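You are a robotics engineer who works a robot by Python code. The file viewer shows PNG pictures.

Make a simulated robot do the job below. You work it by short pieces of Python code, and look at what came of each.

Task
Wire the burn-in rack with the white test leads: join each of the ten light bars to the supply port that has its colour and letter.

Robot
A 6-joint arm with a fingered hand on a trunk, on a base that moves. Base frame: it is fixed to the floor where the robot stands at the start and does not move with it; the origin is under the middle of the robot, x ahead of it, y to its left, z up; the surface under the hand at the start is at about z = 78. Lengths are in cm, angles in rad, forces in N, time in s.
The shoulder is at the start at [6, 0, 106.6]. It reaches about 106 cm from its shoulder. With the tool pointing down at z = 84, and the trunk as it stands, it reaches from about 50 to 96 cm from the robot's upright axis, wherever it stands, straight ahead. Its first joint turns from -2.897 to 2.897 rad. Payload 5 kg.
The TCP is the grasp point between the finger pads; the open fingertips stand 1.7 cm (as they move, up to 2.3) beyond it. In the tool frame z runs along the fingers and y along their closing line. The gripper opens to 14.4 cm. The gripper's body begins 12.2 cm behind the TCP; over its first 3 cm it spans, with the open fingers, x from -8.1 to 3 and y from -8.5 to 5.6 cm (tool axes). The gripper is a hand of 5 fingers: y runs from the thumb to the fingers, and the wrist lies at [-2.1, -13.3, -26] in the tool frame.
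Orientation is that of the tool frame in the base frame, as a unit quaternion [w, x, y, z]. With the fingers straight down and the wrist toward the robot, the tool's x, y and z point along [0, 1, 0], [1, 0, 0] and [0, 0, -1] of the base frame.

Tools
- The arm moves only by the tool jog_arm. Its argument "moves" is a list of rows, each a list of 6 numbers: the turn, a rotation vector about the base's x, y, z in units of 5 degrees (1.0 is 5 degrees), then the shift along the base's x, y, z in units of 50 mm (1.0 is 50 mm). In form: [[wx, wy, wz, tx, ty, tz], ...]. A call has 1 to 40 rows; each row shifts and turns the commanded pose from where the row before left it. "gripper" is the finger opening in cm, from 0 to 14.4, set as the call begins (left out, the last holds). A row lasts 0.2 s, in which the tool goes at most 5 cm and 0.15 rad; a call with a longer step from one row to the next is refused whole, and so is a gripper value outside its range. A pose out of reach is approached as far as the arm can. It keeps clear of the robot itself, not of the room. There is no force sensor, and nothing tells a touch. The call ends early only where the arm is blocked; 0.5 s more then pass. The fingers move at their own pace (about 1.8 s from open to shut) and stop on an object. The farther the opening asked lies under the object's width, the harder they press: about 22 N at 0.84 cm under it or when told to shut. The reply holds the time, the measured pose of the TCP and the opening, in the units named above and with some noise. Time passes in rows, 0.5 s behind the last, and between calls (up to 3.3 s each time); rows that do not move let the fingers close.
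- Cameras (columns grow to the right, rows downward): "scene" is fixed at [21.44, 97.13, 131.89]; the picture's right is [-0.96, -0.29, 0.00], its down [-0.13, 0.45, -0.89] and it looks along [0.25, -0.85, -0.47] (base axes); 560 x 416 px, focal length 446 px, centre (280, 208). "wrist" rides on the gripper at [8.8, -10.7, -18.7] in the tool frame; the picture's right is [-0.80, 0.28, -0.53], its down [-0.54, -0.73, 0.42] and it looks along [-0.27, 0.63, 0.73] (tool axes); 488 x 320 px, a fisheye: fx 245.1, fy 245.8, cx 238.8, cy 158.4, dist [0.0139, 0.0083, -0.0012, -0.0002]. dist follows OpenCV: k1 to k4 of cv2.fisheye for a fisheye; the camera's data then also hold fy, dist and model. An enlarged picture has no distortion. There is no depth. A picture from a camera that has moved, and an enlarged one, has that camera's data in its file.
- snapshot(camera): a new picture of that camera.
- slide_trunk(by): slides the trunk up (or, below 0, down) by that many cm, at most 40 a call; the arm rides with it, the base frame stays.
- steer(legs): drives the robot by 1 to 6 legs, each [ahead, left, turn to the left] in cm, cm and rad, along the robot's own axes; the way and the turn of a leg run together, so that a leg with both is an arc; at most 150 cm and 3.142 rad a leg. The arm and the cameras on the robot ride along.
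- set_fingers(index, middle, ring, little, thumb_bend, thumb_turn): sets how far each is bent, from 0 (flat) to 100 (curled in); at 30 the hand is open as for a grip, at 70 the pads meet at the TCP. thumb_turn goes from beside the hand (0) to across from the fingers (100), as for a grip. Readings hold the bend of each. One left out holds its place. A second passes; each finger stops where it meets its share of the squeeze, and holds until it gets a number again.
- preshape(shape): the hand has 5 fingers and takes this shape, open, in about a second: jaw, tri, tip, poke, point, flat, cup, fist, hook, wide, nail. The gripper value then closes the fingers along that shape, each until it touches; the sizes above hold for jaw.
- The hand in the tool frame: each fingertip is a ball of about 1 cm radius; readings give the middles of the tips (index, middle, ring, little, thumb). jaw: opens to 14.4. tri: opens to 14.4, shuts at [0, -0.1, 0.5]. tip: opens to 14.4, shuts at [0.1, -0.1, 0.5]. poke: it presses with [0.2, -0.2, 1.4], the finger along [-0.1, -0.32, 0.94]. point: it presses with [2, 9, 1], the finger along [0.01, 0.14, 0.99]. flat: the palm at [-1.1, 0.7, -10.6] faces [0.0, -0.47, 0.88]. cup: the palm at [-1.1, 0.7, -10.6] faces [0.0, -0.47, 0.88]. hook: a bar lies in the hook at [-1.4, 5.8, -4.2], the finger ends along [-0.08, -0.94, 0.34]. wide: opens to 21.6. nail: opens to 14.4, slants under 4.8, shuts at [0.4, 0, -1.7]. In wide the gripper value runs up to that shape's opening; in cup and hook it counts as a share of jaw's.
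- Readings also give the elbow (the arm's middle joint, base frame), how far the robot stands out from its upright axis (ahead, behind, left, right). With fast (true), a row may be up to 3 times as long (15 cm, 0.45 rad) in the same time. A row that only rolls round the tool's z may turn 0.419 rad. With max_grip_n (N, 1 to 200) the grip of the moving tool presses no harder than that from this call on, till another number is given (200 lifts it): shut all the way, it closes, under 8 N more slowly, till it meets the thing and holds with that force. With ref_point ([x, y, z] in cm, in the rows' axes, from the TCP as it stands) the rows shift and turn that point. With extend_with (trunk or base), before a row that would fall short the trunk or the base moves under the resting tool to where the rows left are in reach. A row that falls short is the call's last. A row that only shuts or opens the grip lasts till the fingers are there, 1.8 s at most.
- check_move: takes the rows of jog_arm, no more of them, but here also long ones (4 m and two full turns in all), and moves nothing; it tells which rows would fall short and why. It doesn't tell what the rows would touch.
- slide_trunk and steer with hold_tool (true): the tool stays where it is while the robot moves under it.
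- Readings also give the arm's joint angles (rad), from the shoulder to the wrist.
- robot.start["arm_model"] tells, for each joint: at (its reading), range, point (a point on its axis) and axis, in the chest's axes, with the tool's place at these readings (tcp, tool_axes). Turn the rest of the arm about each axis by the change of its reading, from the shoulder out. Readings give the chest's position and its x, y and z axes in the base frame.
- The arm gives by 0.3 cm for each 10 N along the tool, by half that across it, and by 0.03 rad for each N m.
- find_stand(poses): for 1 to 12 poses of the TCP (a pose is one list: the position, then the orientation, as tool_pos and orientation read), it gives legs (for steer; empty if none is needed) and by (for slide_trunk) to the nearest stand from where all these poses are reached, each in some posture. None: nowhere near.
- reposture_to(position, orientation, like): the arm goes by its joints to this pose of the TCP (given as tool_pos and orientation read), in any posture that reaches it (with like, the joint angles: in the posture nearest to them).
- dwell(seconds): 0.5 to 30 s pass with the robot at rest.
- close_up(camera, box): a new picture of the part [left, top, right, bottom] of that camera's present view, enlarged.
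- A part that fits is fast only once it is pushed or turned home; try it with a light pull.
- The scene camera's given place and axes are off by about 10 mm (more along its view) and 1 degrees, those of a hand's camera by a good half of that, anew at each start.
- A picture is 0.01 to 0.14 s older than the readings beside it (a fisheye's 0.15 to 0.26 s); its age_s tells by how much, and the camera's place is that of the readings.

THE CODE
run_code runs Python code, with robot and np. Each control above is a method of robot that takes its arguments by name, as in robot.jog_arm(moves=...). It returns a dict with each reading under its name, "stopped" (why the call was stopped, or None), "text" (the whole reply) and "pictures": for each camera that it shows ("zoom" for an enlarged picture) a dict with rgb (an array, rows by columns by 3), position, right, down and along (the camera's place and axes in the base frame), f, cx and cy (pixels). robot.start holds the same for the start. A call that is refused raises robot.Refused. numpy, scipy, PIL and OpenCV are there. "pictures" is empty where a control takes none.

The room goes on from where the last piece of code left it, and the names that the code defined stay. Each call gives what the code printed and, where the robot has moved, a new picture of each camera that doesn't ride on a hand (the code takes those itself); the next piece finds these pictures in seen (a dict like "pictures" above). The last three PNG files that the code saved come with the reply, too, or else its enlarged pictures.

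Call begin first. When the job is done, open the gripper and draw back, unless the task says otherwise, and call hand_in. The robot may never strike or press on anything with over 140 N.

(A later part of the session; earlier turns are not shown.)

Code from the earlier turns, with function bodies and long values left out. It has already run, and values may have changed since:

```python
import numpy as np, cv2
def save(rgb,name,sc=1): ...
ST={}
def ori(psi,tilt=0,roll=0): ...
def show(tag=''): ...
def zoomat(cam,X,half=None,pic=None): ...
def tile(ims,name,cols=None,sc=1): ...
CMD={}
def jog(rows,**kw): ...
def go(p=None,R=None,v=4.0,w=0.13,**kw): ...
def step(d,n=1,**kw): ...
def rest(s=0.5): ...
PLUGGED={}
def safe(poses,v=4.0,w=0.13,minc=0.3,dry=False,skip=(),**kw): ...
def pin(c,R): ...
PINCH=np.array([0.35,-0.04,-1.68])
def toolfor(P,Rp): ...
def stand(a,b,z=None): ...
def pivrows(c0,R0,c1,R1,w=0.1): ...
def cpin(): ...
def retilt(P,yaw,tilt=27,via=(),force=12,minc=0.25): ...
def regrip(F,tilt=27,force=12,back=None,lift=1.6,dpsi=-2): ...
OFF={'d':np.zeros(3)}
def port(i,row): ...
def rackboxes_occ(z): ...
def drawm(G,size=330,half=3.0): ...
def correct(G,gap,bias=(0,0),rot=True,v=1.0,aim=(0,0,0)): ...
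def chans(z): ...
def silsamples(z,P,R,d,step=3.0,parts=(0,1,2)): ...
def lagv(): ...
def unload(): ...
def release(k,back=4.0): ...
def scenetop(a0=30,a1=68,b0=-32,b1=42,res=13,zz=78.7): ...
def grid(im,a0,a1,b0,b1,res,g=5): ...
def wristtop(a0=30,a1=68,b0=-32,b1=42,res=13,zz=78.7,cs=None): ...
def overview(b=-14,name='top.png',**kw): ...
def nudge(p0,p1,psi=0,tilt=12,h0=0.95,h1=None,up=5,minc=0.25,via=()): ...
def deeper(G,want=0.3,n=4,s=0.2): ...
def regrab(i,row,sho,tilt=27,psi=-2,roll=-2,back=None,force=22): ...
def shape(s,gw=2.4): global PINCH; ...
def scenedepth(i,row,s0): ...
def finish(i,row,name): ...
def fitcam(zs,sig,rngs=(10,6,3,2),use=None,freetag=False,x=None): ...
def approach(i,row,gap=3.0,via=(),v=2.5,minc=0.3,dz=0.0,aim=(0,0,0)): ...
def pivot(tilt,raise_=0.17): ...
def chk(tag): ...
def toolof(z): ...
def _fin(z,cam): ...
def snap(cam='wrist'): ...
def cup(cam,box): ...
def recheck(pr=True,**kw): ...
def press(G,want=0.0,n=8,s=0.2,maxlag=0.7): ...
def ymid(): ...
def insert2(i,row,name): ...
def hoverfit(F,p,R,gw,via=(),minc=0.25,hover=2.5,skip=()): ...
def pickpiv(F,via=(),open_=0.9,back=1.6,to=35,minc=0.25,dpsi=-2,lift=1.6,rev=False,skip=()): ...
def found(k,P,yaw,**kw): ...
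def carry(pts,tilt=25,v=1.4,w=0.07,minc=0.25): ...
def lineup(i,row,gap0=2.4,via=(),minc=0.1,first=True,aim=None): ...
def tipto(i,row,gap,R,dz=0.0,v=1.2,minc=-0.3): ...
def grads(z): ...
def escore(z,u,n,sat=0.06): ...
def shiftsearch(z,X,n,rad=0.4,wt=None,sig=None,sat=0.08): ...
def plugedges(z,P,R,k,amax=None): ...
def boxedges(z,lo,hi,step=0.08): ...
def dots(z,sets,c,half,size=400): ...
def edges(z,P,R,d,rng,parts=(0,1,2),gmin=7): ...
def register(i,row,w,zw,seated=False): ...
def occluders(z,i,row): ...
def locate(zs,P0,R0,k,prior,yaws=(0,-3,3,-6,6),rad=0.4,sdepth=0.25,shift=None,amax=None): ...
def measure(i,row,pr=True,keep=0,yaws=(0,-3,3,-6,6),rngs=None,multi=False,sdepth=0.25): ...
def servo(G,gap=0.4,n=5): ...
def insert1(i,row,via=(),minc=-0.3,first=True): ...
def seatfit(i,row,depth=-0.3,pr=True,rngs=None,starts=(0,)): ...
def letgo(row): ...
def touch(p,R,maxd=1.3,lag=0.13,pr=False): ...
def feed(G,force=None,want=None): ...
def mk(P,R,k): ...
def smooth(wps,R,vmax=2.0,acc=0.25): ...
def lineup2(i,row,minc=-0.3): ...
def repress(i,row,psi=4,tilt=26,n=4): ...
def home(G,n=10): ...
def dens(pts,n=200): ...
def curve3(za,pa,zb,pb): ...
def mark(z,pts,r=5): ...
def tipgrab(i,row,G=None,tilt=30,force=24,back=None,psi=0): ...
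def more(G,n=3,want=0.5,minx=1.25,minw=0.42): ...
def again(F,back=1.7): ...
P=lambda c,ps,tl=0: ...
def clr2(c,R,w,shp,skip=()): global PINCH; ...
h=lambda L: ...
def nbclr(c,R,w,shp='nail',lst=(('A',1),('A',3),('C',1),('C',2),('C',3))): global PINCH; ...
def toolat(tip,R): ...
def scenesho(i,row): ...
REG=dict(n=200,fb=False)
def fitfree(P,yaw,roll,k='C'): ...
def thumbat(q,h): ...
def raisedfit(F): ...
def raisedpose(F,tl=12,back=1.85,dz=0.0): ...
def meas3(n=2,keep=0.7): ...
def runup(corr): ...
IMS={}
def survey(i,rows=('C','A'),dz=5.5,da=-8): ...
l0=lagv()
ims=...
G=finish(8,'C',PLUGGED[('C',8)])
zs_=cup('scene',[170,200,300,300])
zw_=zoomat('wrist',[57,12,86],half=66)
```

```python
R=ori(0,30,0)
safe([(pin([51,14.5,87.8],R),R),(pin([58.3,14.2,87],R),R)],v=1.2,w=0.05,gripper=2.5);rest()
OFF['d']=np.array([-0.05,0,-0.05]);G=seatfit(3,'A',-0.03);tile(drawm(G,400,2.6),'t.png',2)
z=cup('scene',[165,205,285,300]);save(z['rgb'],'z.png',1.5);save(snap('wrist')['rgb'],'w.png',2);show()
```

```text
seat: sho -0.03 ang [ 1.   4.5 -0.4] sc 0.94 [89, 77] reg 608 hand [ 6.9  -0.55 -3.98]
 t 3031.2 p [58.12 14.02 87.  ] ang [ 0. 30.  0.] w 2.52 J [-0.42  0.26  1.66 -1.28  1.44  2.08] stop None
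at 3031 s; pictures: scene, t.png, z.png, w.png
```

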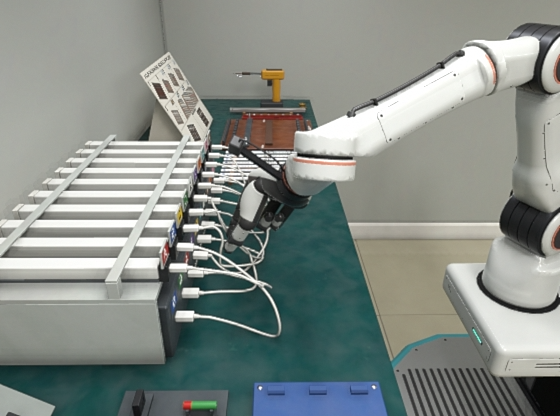

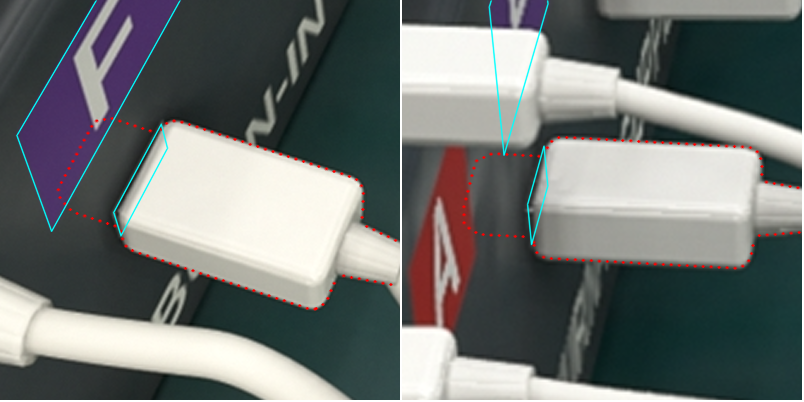

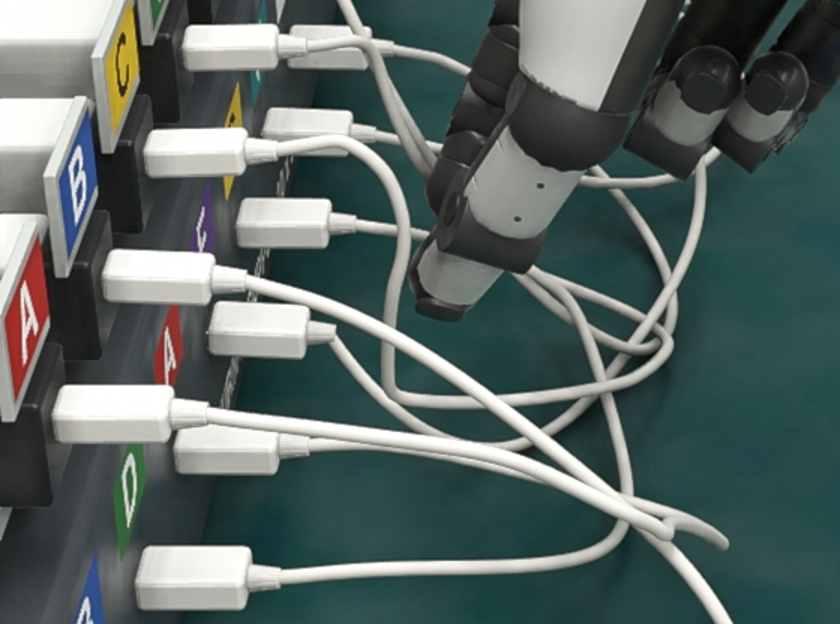

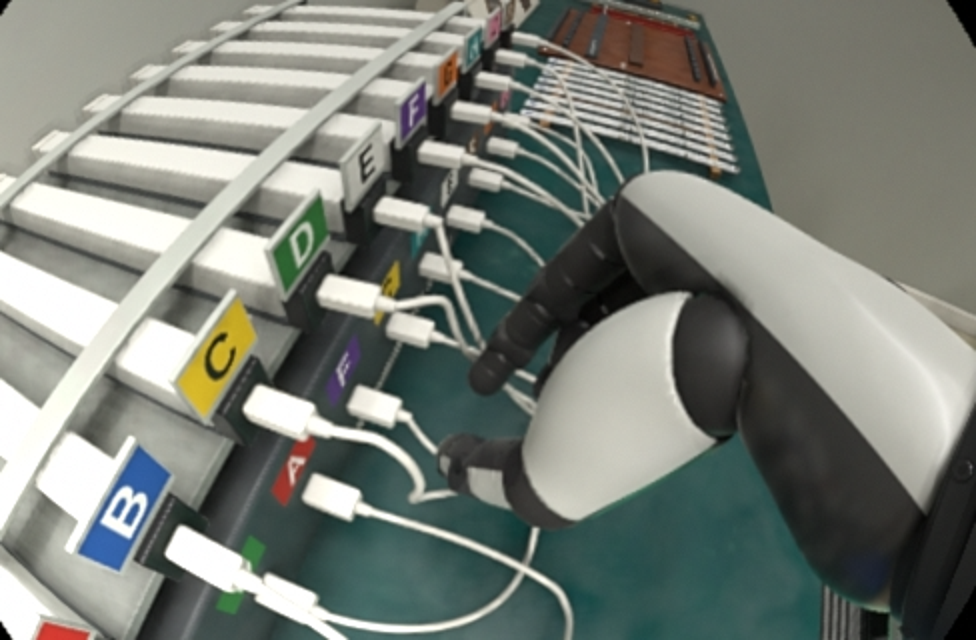

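```python
OFF['d']=G['off'];R=ori(-2,30,0);c=G['P']+G['R']@[-1.9,0,0]-OFF['d'];print(c.round(2))
safe([(pin(c+[-0.7,0.08,2.0],R),R)],v=0.7,w=0.04,minc=0.1,skip=('A3',));go(pin(c+[0,0.05,0.1],R),R,v=0.5);rest()
G=seatfit(3,'A',-0.03);tile(drawm(G,400,3.2),'t.png',2)
z=cup('scene',[165,205,285,300]);save(z['rgb'],'z.png',1.5);save(snap('wrist')['rgb'],'w.png',2);show()
```

```text
[63.51 13.71 83.25]
seat: sho -0.01 ang [ 0.2  3.3 -0.1] sc 0.82 [88, 34] reg 255 hand [ 1.99 -0.1   0.04]
 t 3035.0 p [63.42 13.68 83.46] ang [-2.2 30.   0.4] w 2.3 J [-0.38  0.44  1.51 -1.27  1.42  2.11] stop None
at 3035 s; pictures: scene, t.png, z.png, w.png
```

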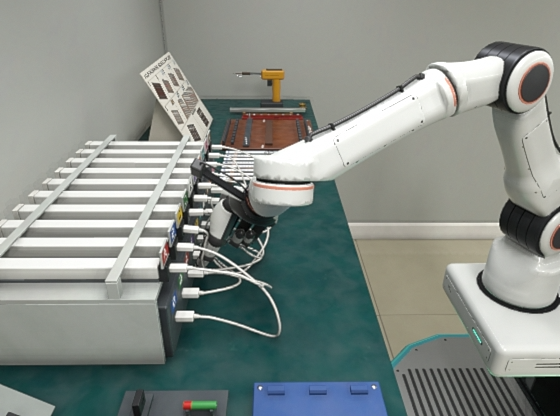

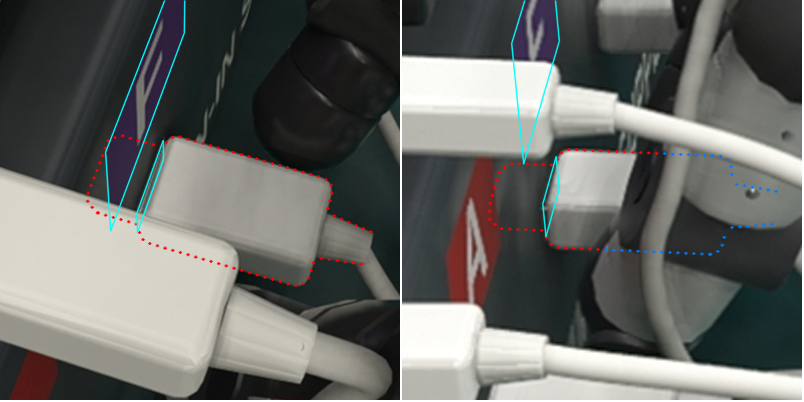

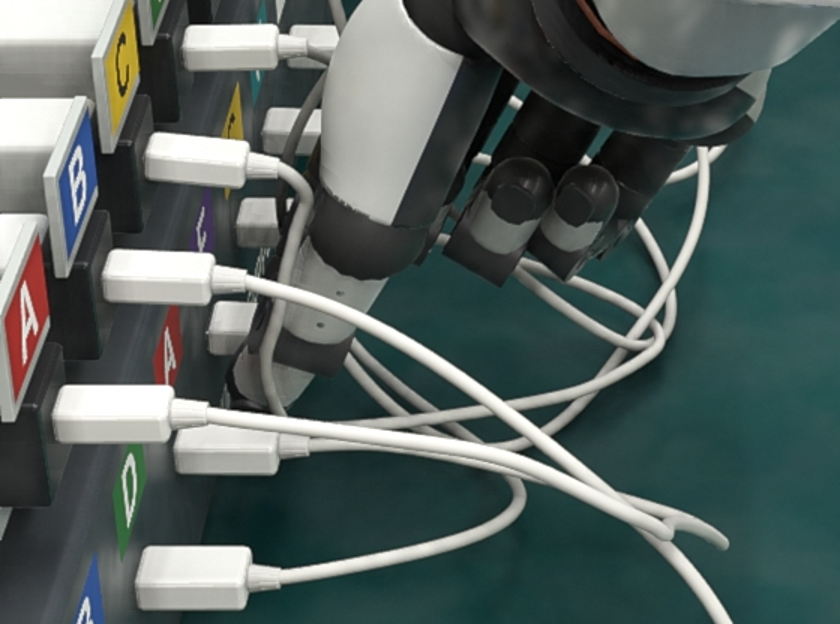

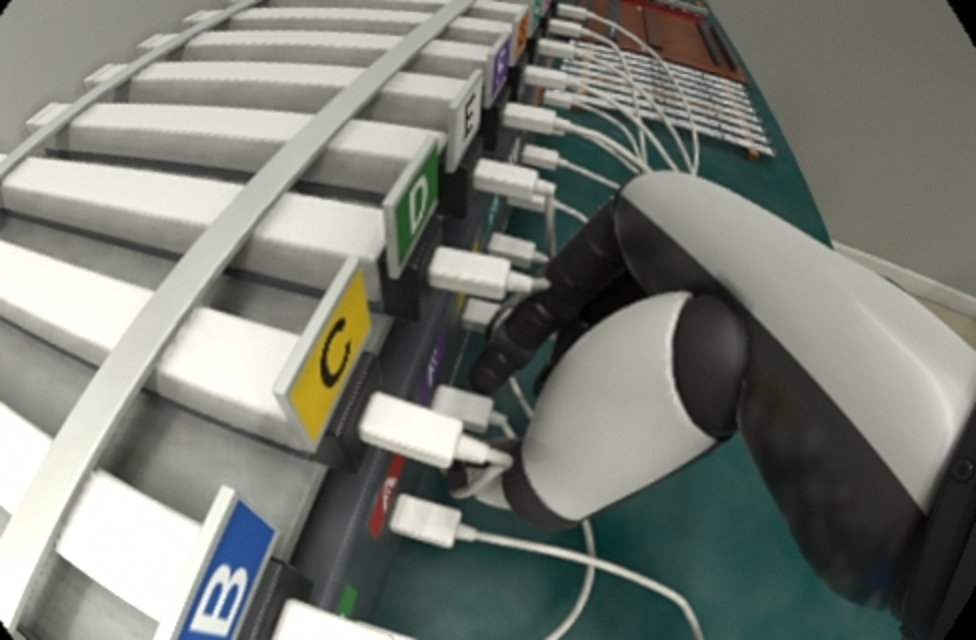

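```python
jog([[0]*6]*3,gripper=0,max_grip_n=5);rest();jog([[0]*6]*2,gripper=0,max_grip_n=22);rest();print(ST['r']['grip_width'],ST['r']['fingertips'][0],ST['r']['fingertips'][4])
G=seatfit(3,'A',0);l0=lagv()
for j in range(3):
    dz=float(np.clip(np.radians(G['ang'][1])*2.2,-0.12,0.12)) if G['inl'][0]>30 and abs(G['ang'][1])>1 else 0
    step([0.14,0,dz],2);rest();G=seatfit(3,'A',0);print('  lag',(lagv()-l0).round(2))
unload();jog([[0]*6]*2,gripper=2.5);step([-0.9,0,1.6],3)
R=ori(0,30);safe([(pin([58.3,14.2,87],R),R)],v=0.7,w=0.04,skip=('A3',));rest()
OFF['d']=np.array([-0.05,0,-0.05]);ims=[]
for i,row in((3,'A'),(2,'A'),(4,'A'),(2,'C'),(3,'C'),(4,'C')):
    print(i,row,end=' ');N=seatfit(i,row,0);ims+=drawm(N,260,2.4)
tile(ims,'t.png',6);z=cup('scene',[165,205,285,300]);save(z['rgb'],'z.png',1.5);save(snap('wrist')['rgb'],'w.png',2);show()
```

```text
0.84 [0.1, 1.47, 0.58] [0.02, -1.6, 0.47]
seat: sho -0.01 ang [-0.7  4.6 -0.5] sc 0.76 [46, 30] reg 317 hand [ 2.   -0.02  0.02]
seat: sho -0.01 ang [-0.5  3.6 -0.4] sc 0.77 [44, 31] reg 300 hand [ 1.97 -0.03  0.04]
  lag [-0.29 -0.01 -0.12]
seat: sho -0.0 ang [ 0.1  1.1 -1. ] sc 0.79 [40, 31] reg 291 hand [ 1.93 -0.06  0.02]
  lag [-0.22 -0.01 -0.2 ]
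seat: sho 0.01 ang [ 0.8 -0.1 -0.9] sc 0.81 [43, 28] reg 327 hand [ 1.87 -0.1  -0.02]
  lag [-0.34  0.06 -0.12]
3 A seat: sho 0.0 ang [ 0.2  0.5 -0.2] sc 0.96 [85, 78] reg 606 hand [ 7.16 -0.56 -3.49]
2 A seat: sho -0.04 ang [-0.4 -1.3  1.3] sc 0.75 [74, 39] reg 568 hand [ 7.21  5.22 -3.4 ]
4 A seat: sho 0.0 ang [ 0.2  0.8 -2.1] sc 0.93 [80, 86] reg 581 hand [ 7.12 -6.24 -3.78]
2 C seat: sho -0.04 ang [-0.6 -4.   0.5] sc 0.77 [112, 66] reg 598 hand [6.69 5.36 6.25]
3 C seat: sho -0.02 ang [ 2.9  0.6 -3.6] sc 0.92 [113, 83] reg 674 hand [ 7.2  -1.3   5.65]
4 C seat: sho -0.0 ang [ 0.9  1.5 -1.3] sc 0.93 [84, 71] reg 641 hand [ 7.24 -6.58  5.45]
 t 3047.5 p [58.24 14.18 87.15] ang [-0.4 30.  -0.1] w 2.39 J [-0.43  0.27  1.65 -1.28  1.45  2.08] stop None
at 3047 s; pictures: scene, t.png, z.png, w.png
```

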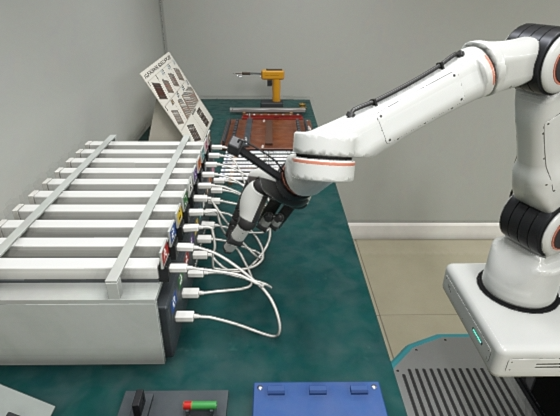

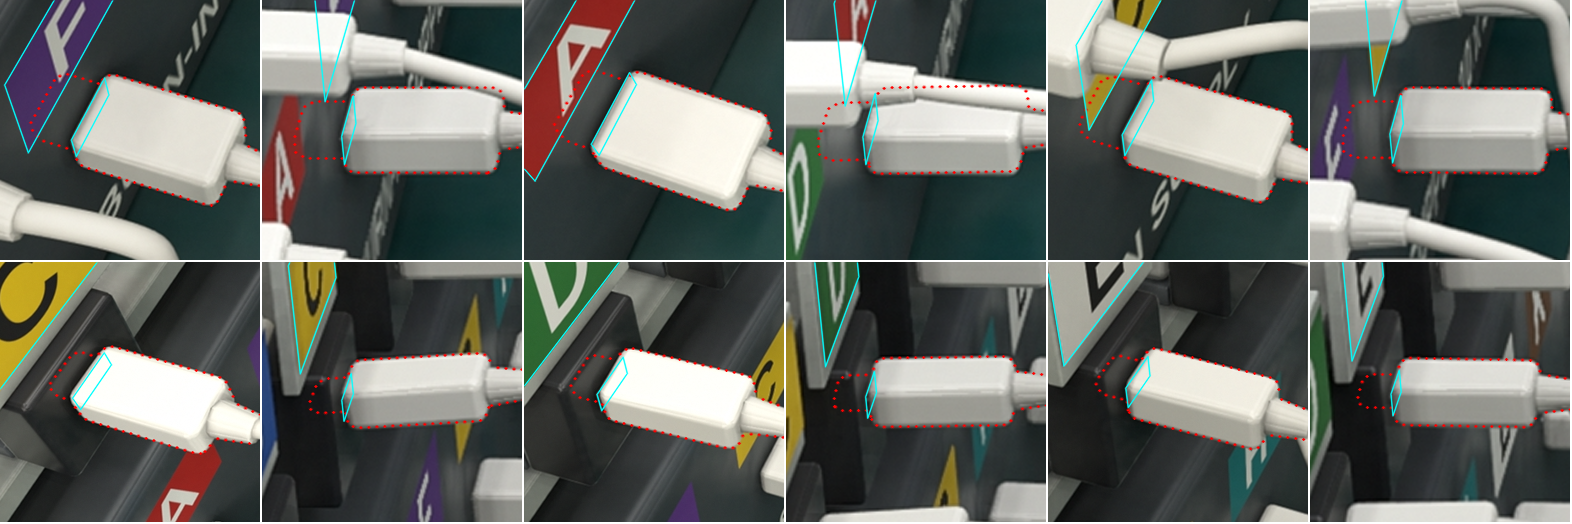

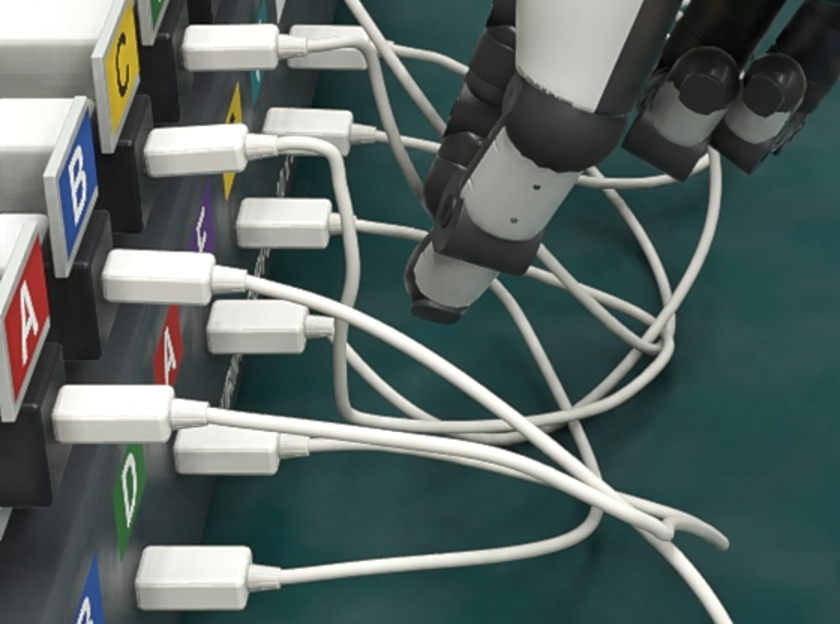

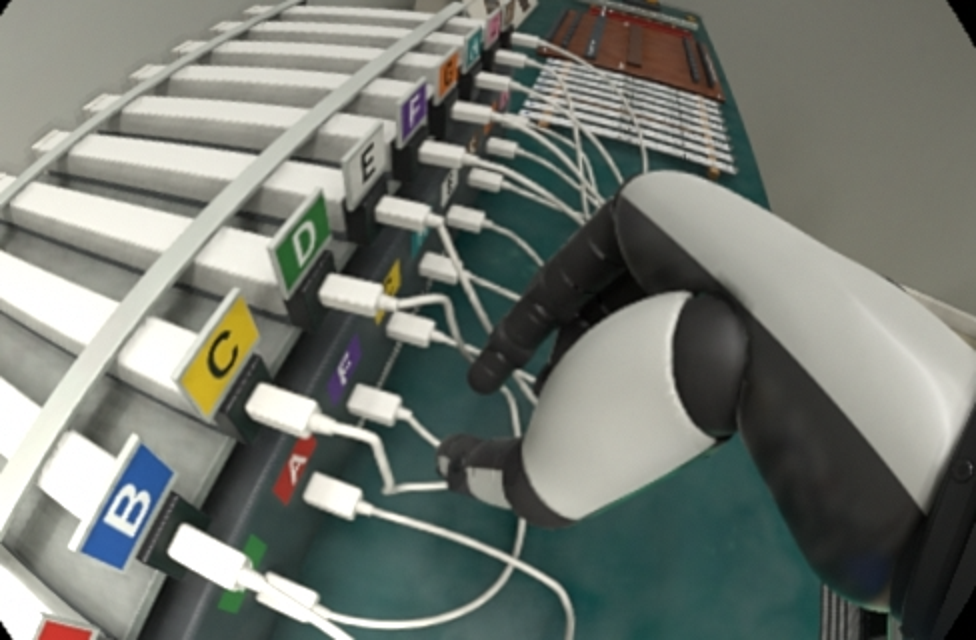

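```python
R=ori(0,29)
safe([(pin([51,14.5,88.3],R),R),(pin([45,14.5,93],R),R),(pin([47,14.5,100],R),R)],v=1.4,w=0.04);rest()
stand(-11,30,86)
for i in (4,3,2,1,0): survey(i,dz=5.0)
tile(sum([IMS[('C',i)]+IMS[('A',i)] for i in range(5)],[]),'t.png',4)
```

```text
chest [-10.6  30.5  86.1]
 t 3057.5 p [ 46.72  14.6  100.2 ] ang [-0.3 29.2  0.1] w 2.39 J [ 0.06 -0.23  1.88 -1.06  1.26  1.55] stop None
C 4 [(np.float64(-0.01), array([ 0.3,  1.1, -0.3]), [81, 57]), (np.float64(-0.01), array([ 0.5,  1.2, -0.2]), [81, 53])]
A 4 [(np.float64(0.0), array([ 0.3,  1.1, -0.7]), [81, 82]), (np.float64(0.0), array([0.1, 0.6, 0.9]), [87, 56])]
C 3 [(np.float64(-0.02), array([ 2.5, -0.1, -1.3]), [79, 63]), (np.float64(-0.02), array([ 2.6, -0. , -1.4]), [78, 69])]
A 3 [(np.float64(0.0), array([0.2, 0.4, 0.4]), [88, 82]), (np.float64(0.0), array([0.2, 0.5, 0.6]), [92, 73])]
C 2 [(np.float64(-0.03), array([-0.5, -4.1, -0.8]), [82, 84]), (np.float64(-0.03), array([-0.4, -4.1, -0.8]), [77, 84])]
A 2 [(np.float64(-0.02), array([-0.9, -1.9,  1.7]), [76, 41]), (np.float64(-0.02), array([-0.9, -1.9,  1.6]), [78, 41])]
C 1 [(np.float64(-0.01), array([0.3, 3.2, 0.5]), [71, 85]), (np.float64(-0.01), array([0.4, 3.3, 0.4]), [76, 85])]
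A 1 [(np.float64(0.01), array([-0.1,  0. ,  0.3]), [86, 86]), (np.float64(0.0), array([-0. ,  0. ,  0.1]), [84, 87])]
C 0 [(np.float64(0.0), array([-0. ,  0.1, -0.9]), [81, 66]), (np.float64(0.0), array([-0. ,  0.1, -0.8]), [80, 73])]
A 0 [(np.float64(-0.0), array([ 0.4,  0.3, -0.6]), [88, 92]), (np.float64(-0.01), array([ 0.4,  0.3, -0.7]), [94, 101])]
at 3067 s; pictures: scene, t.png
```

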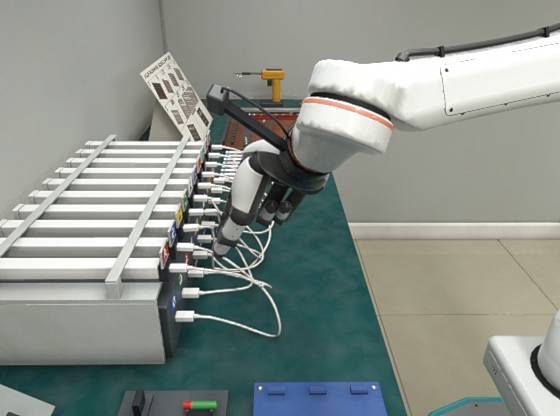

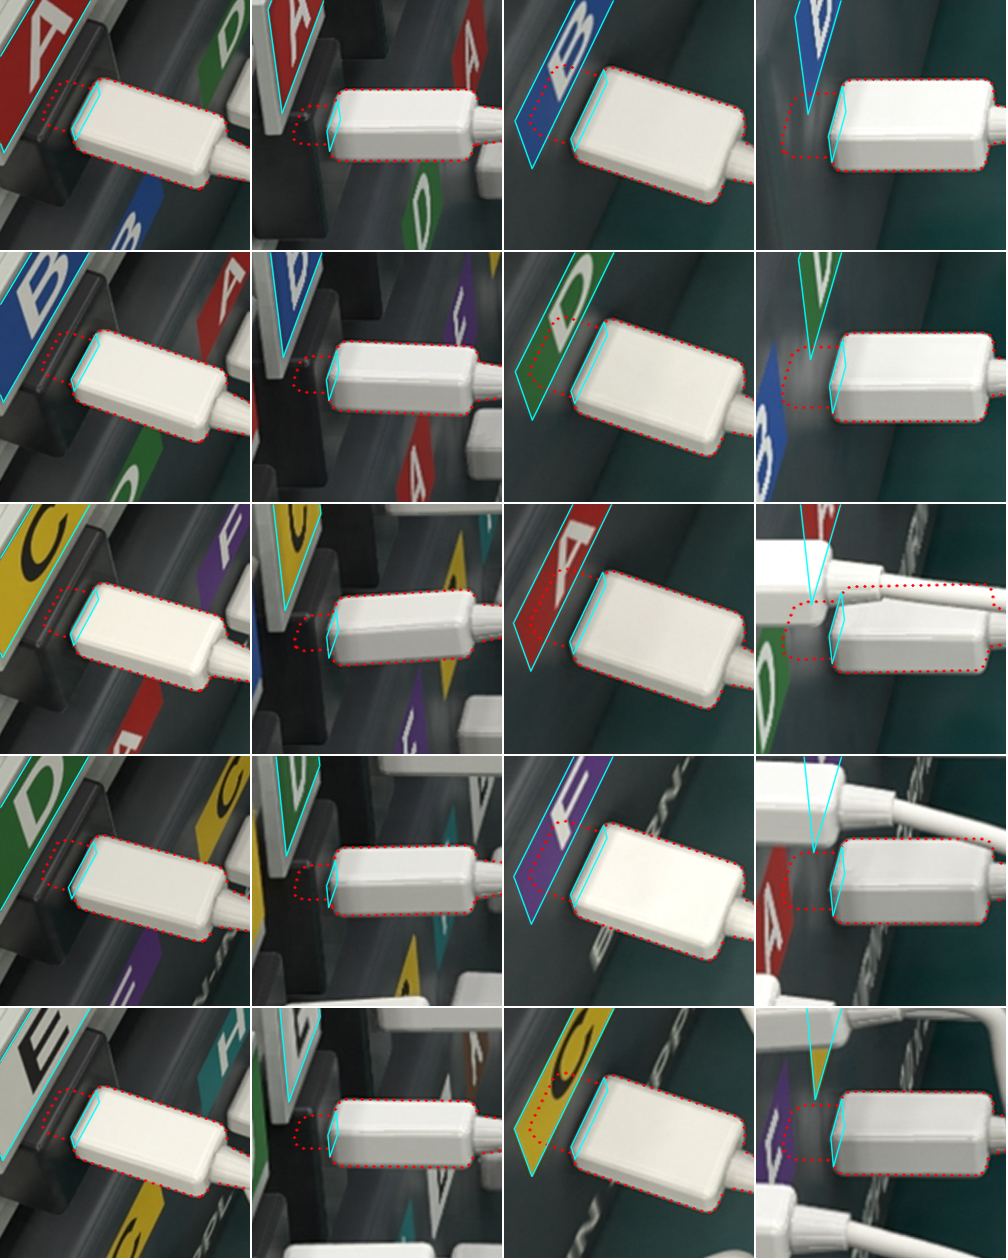

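```python
safe([P(port(2,'C')+[-6.5,0,4.8],0,28)],v=2);rest();OFF['d']=np.array([-0.1,0,-0.05])
G,ok=tipgrab(2,'C',force=22,psi=-1,roll=-1,back=1.75);print(ok,ST['r']['fingertips'][0],ST['r']['fingertips'][4])
ims=drawm(G,300,2.6)
if abs(ST['r']['fingertips'][0][1]-ST['r']['fingertips'][4][1])>2.5:
    G=home(G,n=4);G=finish(2,'C',PLUGGED[('C',2)]);N=seatfit(1,'C',0);ims+=drawm(G,300,2.6)
tile(ims,'t.png',4);show()
```

```text
seat: sho -0.03 ang [-0.8 -4.3 -1.1] sc 0.74 [76, 90] reg 591 hand [ 6.77  0.04 -4.2 ]
centre [-0.19  0.04  0.18] [-0.05 -0.03  0.06] w 0.73 0.52
seat: sho -0.01 ang [ 6.3 -3.5 -0.5] sc 0.63 [45, 16] reg 375 hand [ 1.87 -0.07  0.1 ]
False [0.94, 1.24, 0.66] [0.11, -1.26, 0.33]
 t 3077.8 p [63.34 19.38 93.01] ang [-1.7 29.5 -1.3] w 0.52 J [-0.06  0.26  1.53 -1.18  1.26  1.79] stop None
at 3078 s; pictures: scene, t.png
```

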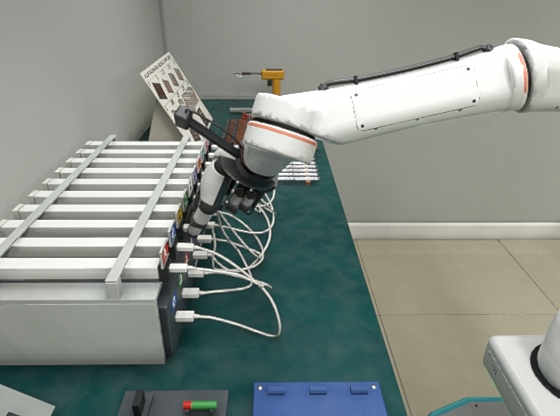

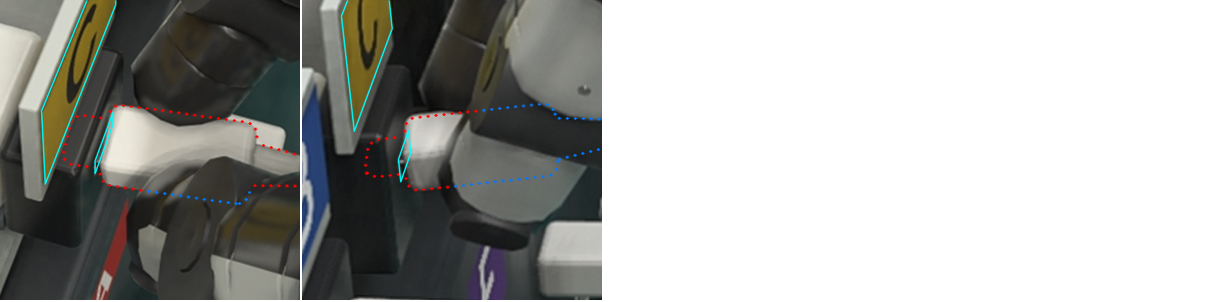

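```python
unload();jog([[0]*6]*2,gripper=2.15);rest()
c=CMD['p']+CMD['R']@PINCH;R=ori(-3,30,-2);go(pin(c,R),R,v=0.3,w=0.03);rest()
log=[]
for j in range(4):
    G=seatfit(2,'C',-0.03)
    e=G['pin']-[1.7,-0.08,-0.04]
    if G['inl'][0]<45 or np.abs(e).max()>0.6: raise RuntimeError('fit')
    if abs(e[0])<0.15 and abs(e[1])<0.07 and abs(e[2])<0.1: break
    step(G['R']@(e*[0.9,0.8,0.8]));rest()
jog([[0]*6]*3,gripper=0,max_grip_n=5);rest();jog([[0]*6]*2,gripper=0,max_grip_n=12);rest();print(ST['r']['grip_width'],ST['r']['fingertips'][0],ST['r']['fingertips'][4])
G=seatfit(2,'C',-0.02);tile(drawm(G,400,2.6),'t.png',2)
```

```text
seat: sho -0.06 ang [-0.4  1.9 -0.7] sc 0.7 [84, 21] reg 398 hand [ 1.78  0.08 -0.15]
seat: sho -0.04 ang [ 2.2  2.2 -0.3] sc 0.6 [37, 14] reg 287 hand [ 1.75 -0.25  0.09]
Traceback (most recent call last):
  File "code399", line 7, in <module>
    if G['inl'][0]<45 or np.abs(e).max()>0.6: raise RuntimeError('fit')
                                              ^^^^^^^^^^^^^^^^^^^^^^^^^
RuntimeError: fit
at 3083 s; pictures: scene, 8579_zoom.png, 8580_zoom.png, 8582_zoom.png
```

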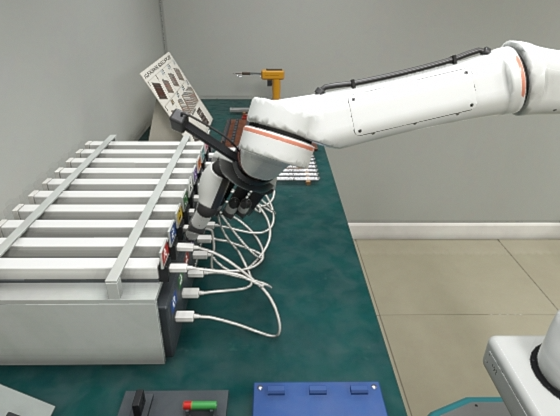

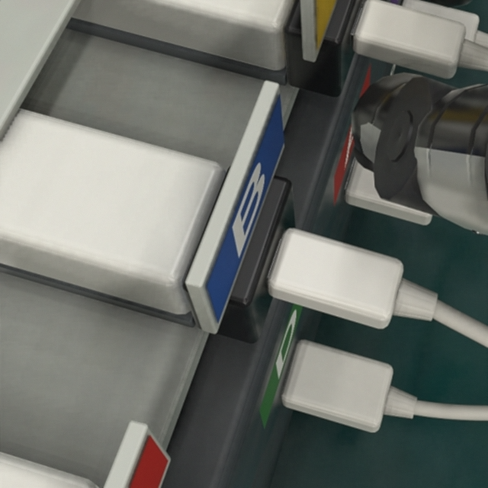

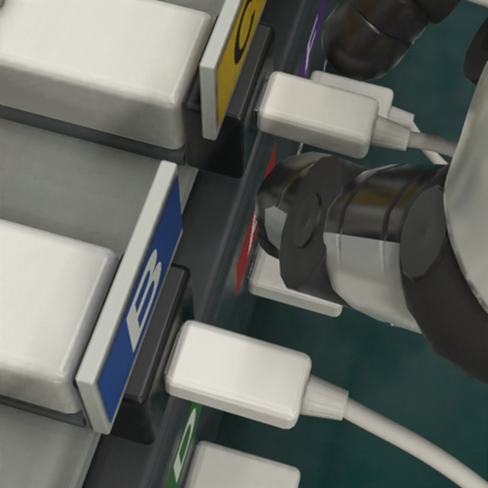

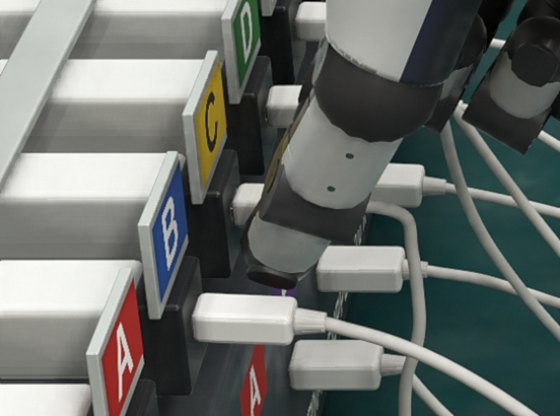

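```python
ims=[]
for j in range(3):
    OFF['d']=np.array([-0.1,0,-0.05]);G=seatfit(2,'C',-0.05);ims+=drawm(G,300,2.6)[:1]
tile(ims,'t.png',3)
```

```text
seat: sho -0.04 ang [ 1.7  1.4 -0.1] sc 0.6 [36, 20] reg 297 hand [ 1.74 -0.22  0.14]
seat: sho -0.04 ang [ 2.2  2.2 -0.5] sc 0.61 [34, 19] reg 303 hand [ 1.75 -0.24  0.11]
seat: sho -0.05 ang [ 1.9  2.  -0.2] sc 0.6 [36, 20] reg 284 hand [ 1.74 -0.22  0.13]
at 3083 s; pictures: t.png
```

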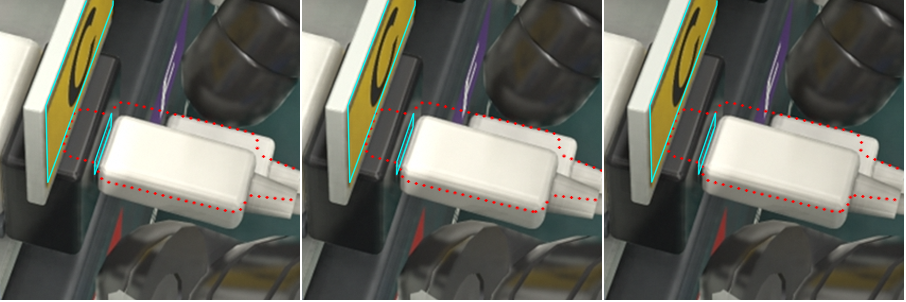

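```python
REG.update(n=420,fb=True);ims=[]
for j in range(3):
    G=seatfit(2,'C',-0.05);e=G['pin']-[1.7,-0.08,-0.04];ims+=drawm(G,300,2.6)[:1]
    if G['inl'][0]<55 or np.abs(e).max()>0.6: tile(ims,'t.png',3);raise RuntimeError('fit')
    if abs(e[0])<0.15 and abs(e[1])<0.08 and abs(e[2])<0.1: break
    step(G['R']@(e*[0.9,0.8,0.8]));rest()
jog([[0]*6]*3,gripper=0,max_grip_n=5);rest();jog([[0]*6]*2,gripper=0,max_grip_n=12);rest();print(ST['r']['grip_width'],ST['r']['fingertips'][0],ST['r']['fingertips'][4])
G=seatfit(2,'C',-0.04);tile(ims+drawm(G,300,2.6),'t.png',3)
```

```text
seat: sho -0.05 ang [-1.3  0.3 -0.5] sc 0.81 [100, 18] reg 0.98 hand [ 1.72 -0.03 -0.07]
0.84 [0.12, 1.48, 0.57] [-0.05, -1.52, 0.36]
seat: sho -0.07 ang [-2.7 -1.  -0.7] sc 0.79 [49, 22] reg 0.97 hand [ 1.72  0.03 -0.04]
at 3087 s; pictures: scene, t.png
```

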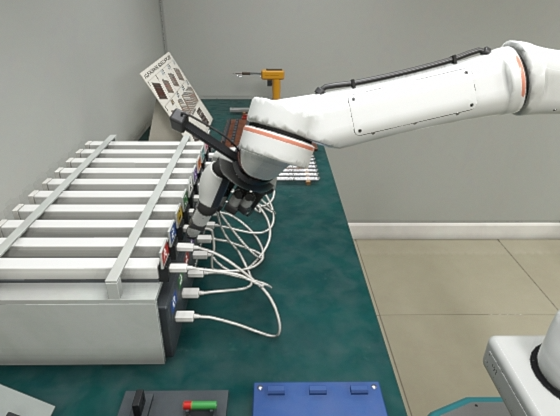

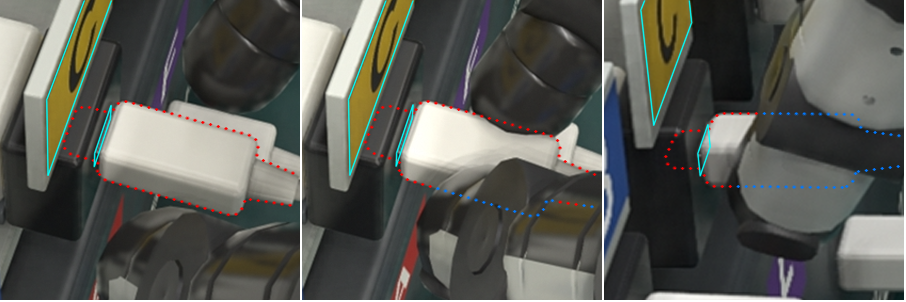

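```python
jog([[0]*6]*2,gripper=0,max_grip_n=17);rest();print(ST['r']['fingertips'][0],ST['r']['fingertips'][4])
G=home(G,n=5);print(ST['r']['fingertips'][0],ST['r']['fingertips'][4])
G=finish(2,'C',PLUGGED[('C',2)]);N=seatfit(1,'C',0)
tile(drawm(G,400,2.4),'t.png',2);show()
```

```text
[0.1, 1.38, 0.64] [0.01, -1.43, 0.39]
push (lag shoulder yaw pitch inl) (-0.08 -0.05 -0 -0 [43, 23]) (-0.31 -0.02 1 -1 [47, 20]) (-0.43 -0.00 1 0 [43, 22]) hand [ 1.55 -0.06 -0.09]
[0.14, 1.43, 0.57] [-0.22, -1.41, 0.3]
seat: sho -0.01 ang [ 0.2  2.6 -0.8] sc 0.95 [75, 99] reg 586 hand [ 5.13  0.03 -5.51]
neighbour -0.02 [ 2.7  0.3 -3.8] [82, 67]
seat: sho -0.01 ang [0.1 3.1 1. ] sc 0.98 [77, 77] reg 616 hand [ 5.08  5.66 -5.66]
 t 3095.8 p [60.02 19.47 98.08] ang [-2.9 29.8 -2. ] w 1.87 J [-0.08  0.16  1.54 -1.21  1.38  1.71] stop None
at 3096 s; pictures: scene, t.png
```

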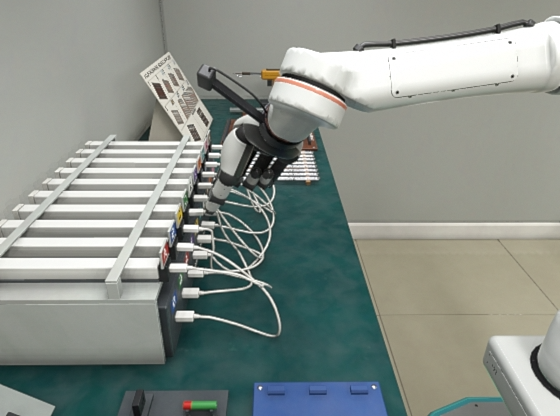

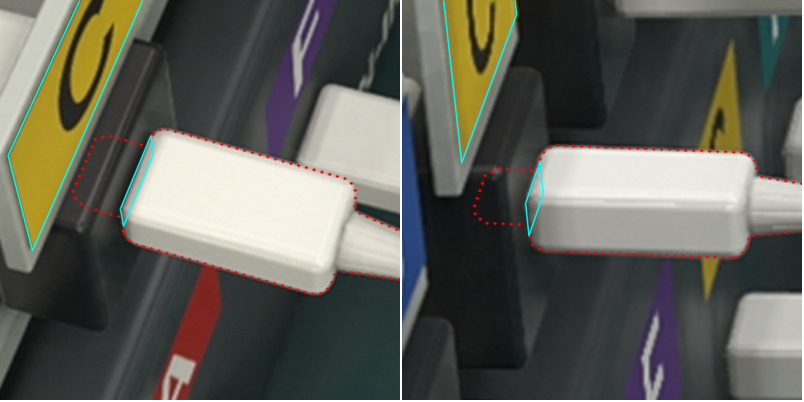

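```python
safe([P([52,19,102],0,28),P([42,10,102],0,30)],v=3);stand(-11,0,86)
safe([P([42,-14,98],0,35)],v=3);rest()
za=zoomat('wrist',[57,-11,86],half=95);save(za['rgb'],'a.png',2.2)
zb=cup('scene',[190,138,290,250]);save(zb['rgb'],'b.png',2.2);show()
```

```text
chest [-10.9  -0.2  86. ]
 t 3105.0 p [ 42.12   9.99 101.86] ang [-0.  30.  -0.1] w 1.87 J [-0.63 -0.15  1.77 -1.42  1.91  1.79] stop None
 t 3107.7 p [ 41.9  -14.11  98.27] ang [ 0.1 35.1  0.2] w 1.86 J [ 0.02 -0.43  2.13 -1.1   1.15  1.74] stop None
at 3108 s; pictures: scene, a.png, b.png
```

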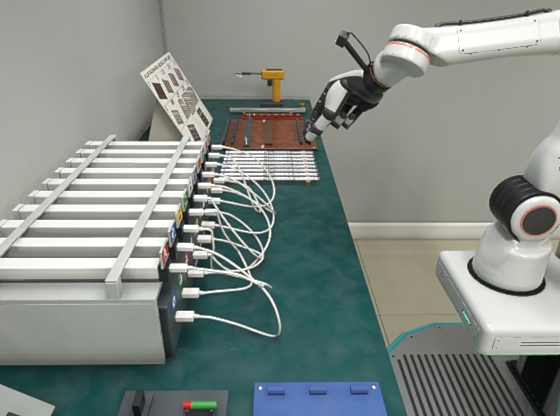

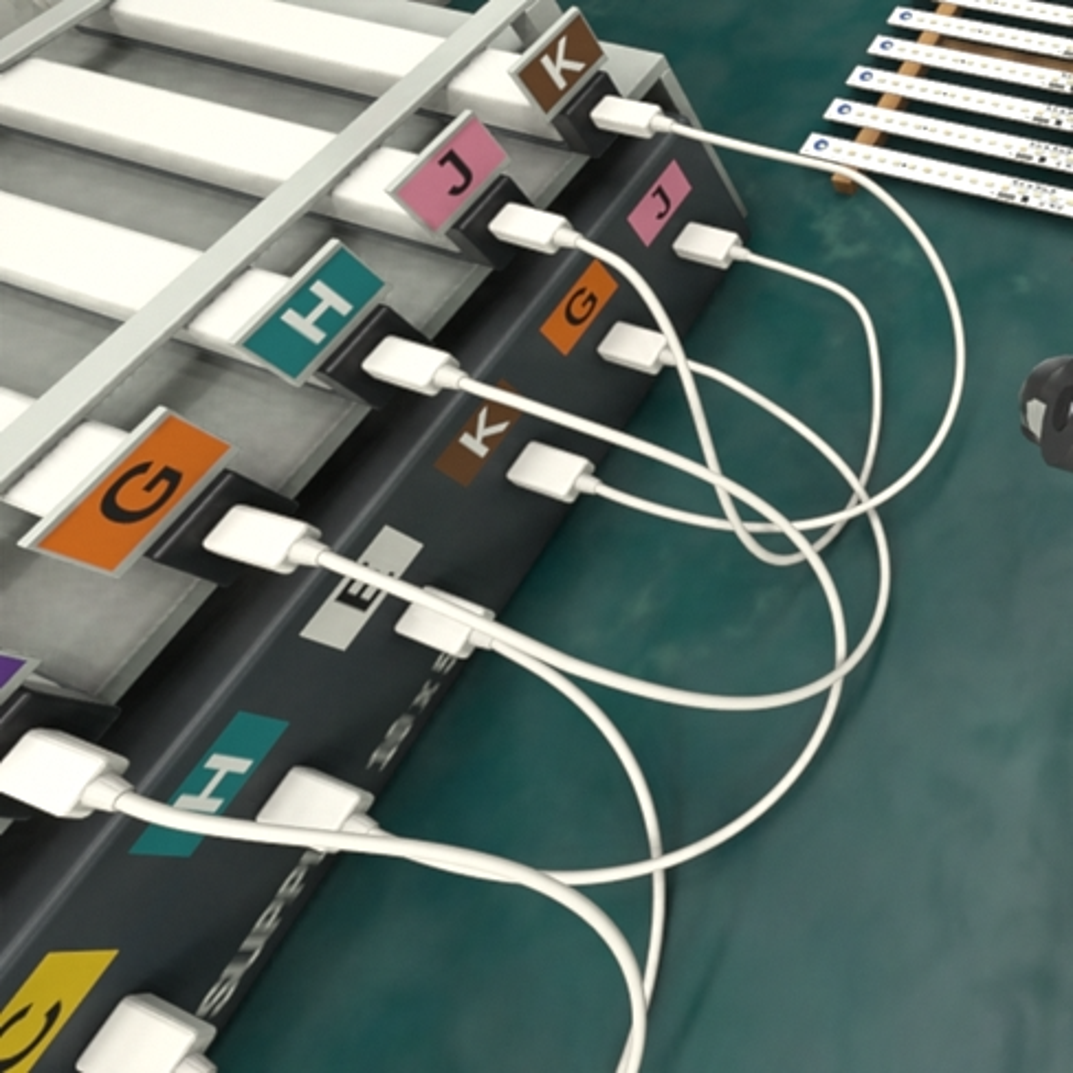

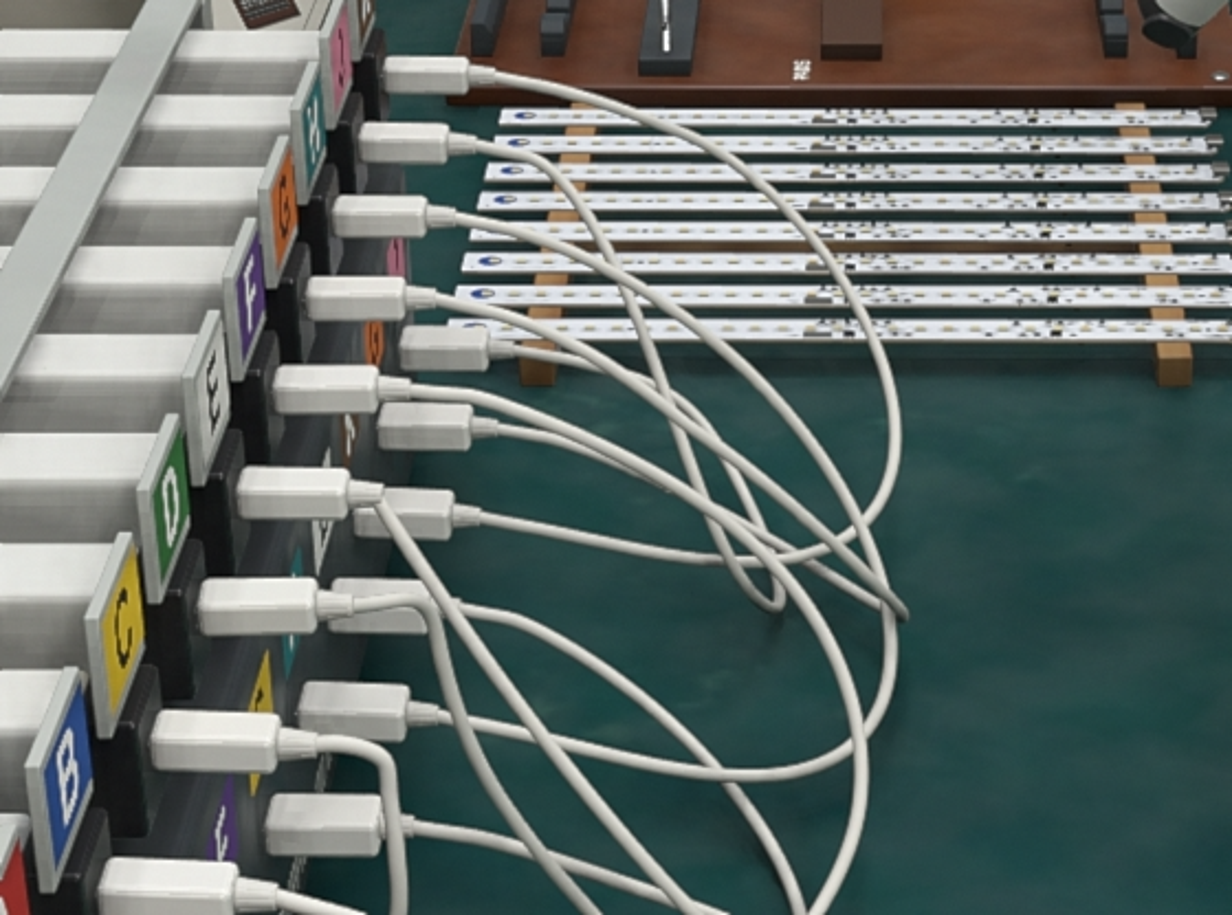

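```python
safe([P([43,-2,100],0,33)],v=3);rest()
za=zoomat('wrist',[57,6,85],half=90);save(za['rgb'],'a.png',2.2)
safe([P([43,15,101],0,30)],v=3);rest()
zb=zoomat('wrist',[56,22,86],half=95);save(zb['rgb'],'b.png',2.2);show()
```

```text
t 3112.5 p [ 42.83  14.62 101.2 ] ang [ 0.2 29.9  0.1] w 1.86 J [-0.71 -0.05  1.69 -1.44  1.97  1.82] stop None
at 3113 s; pictures: scene, a.png, b.png
```

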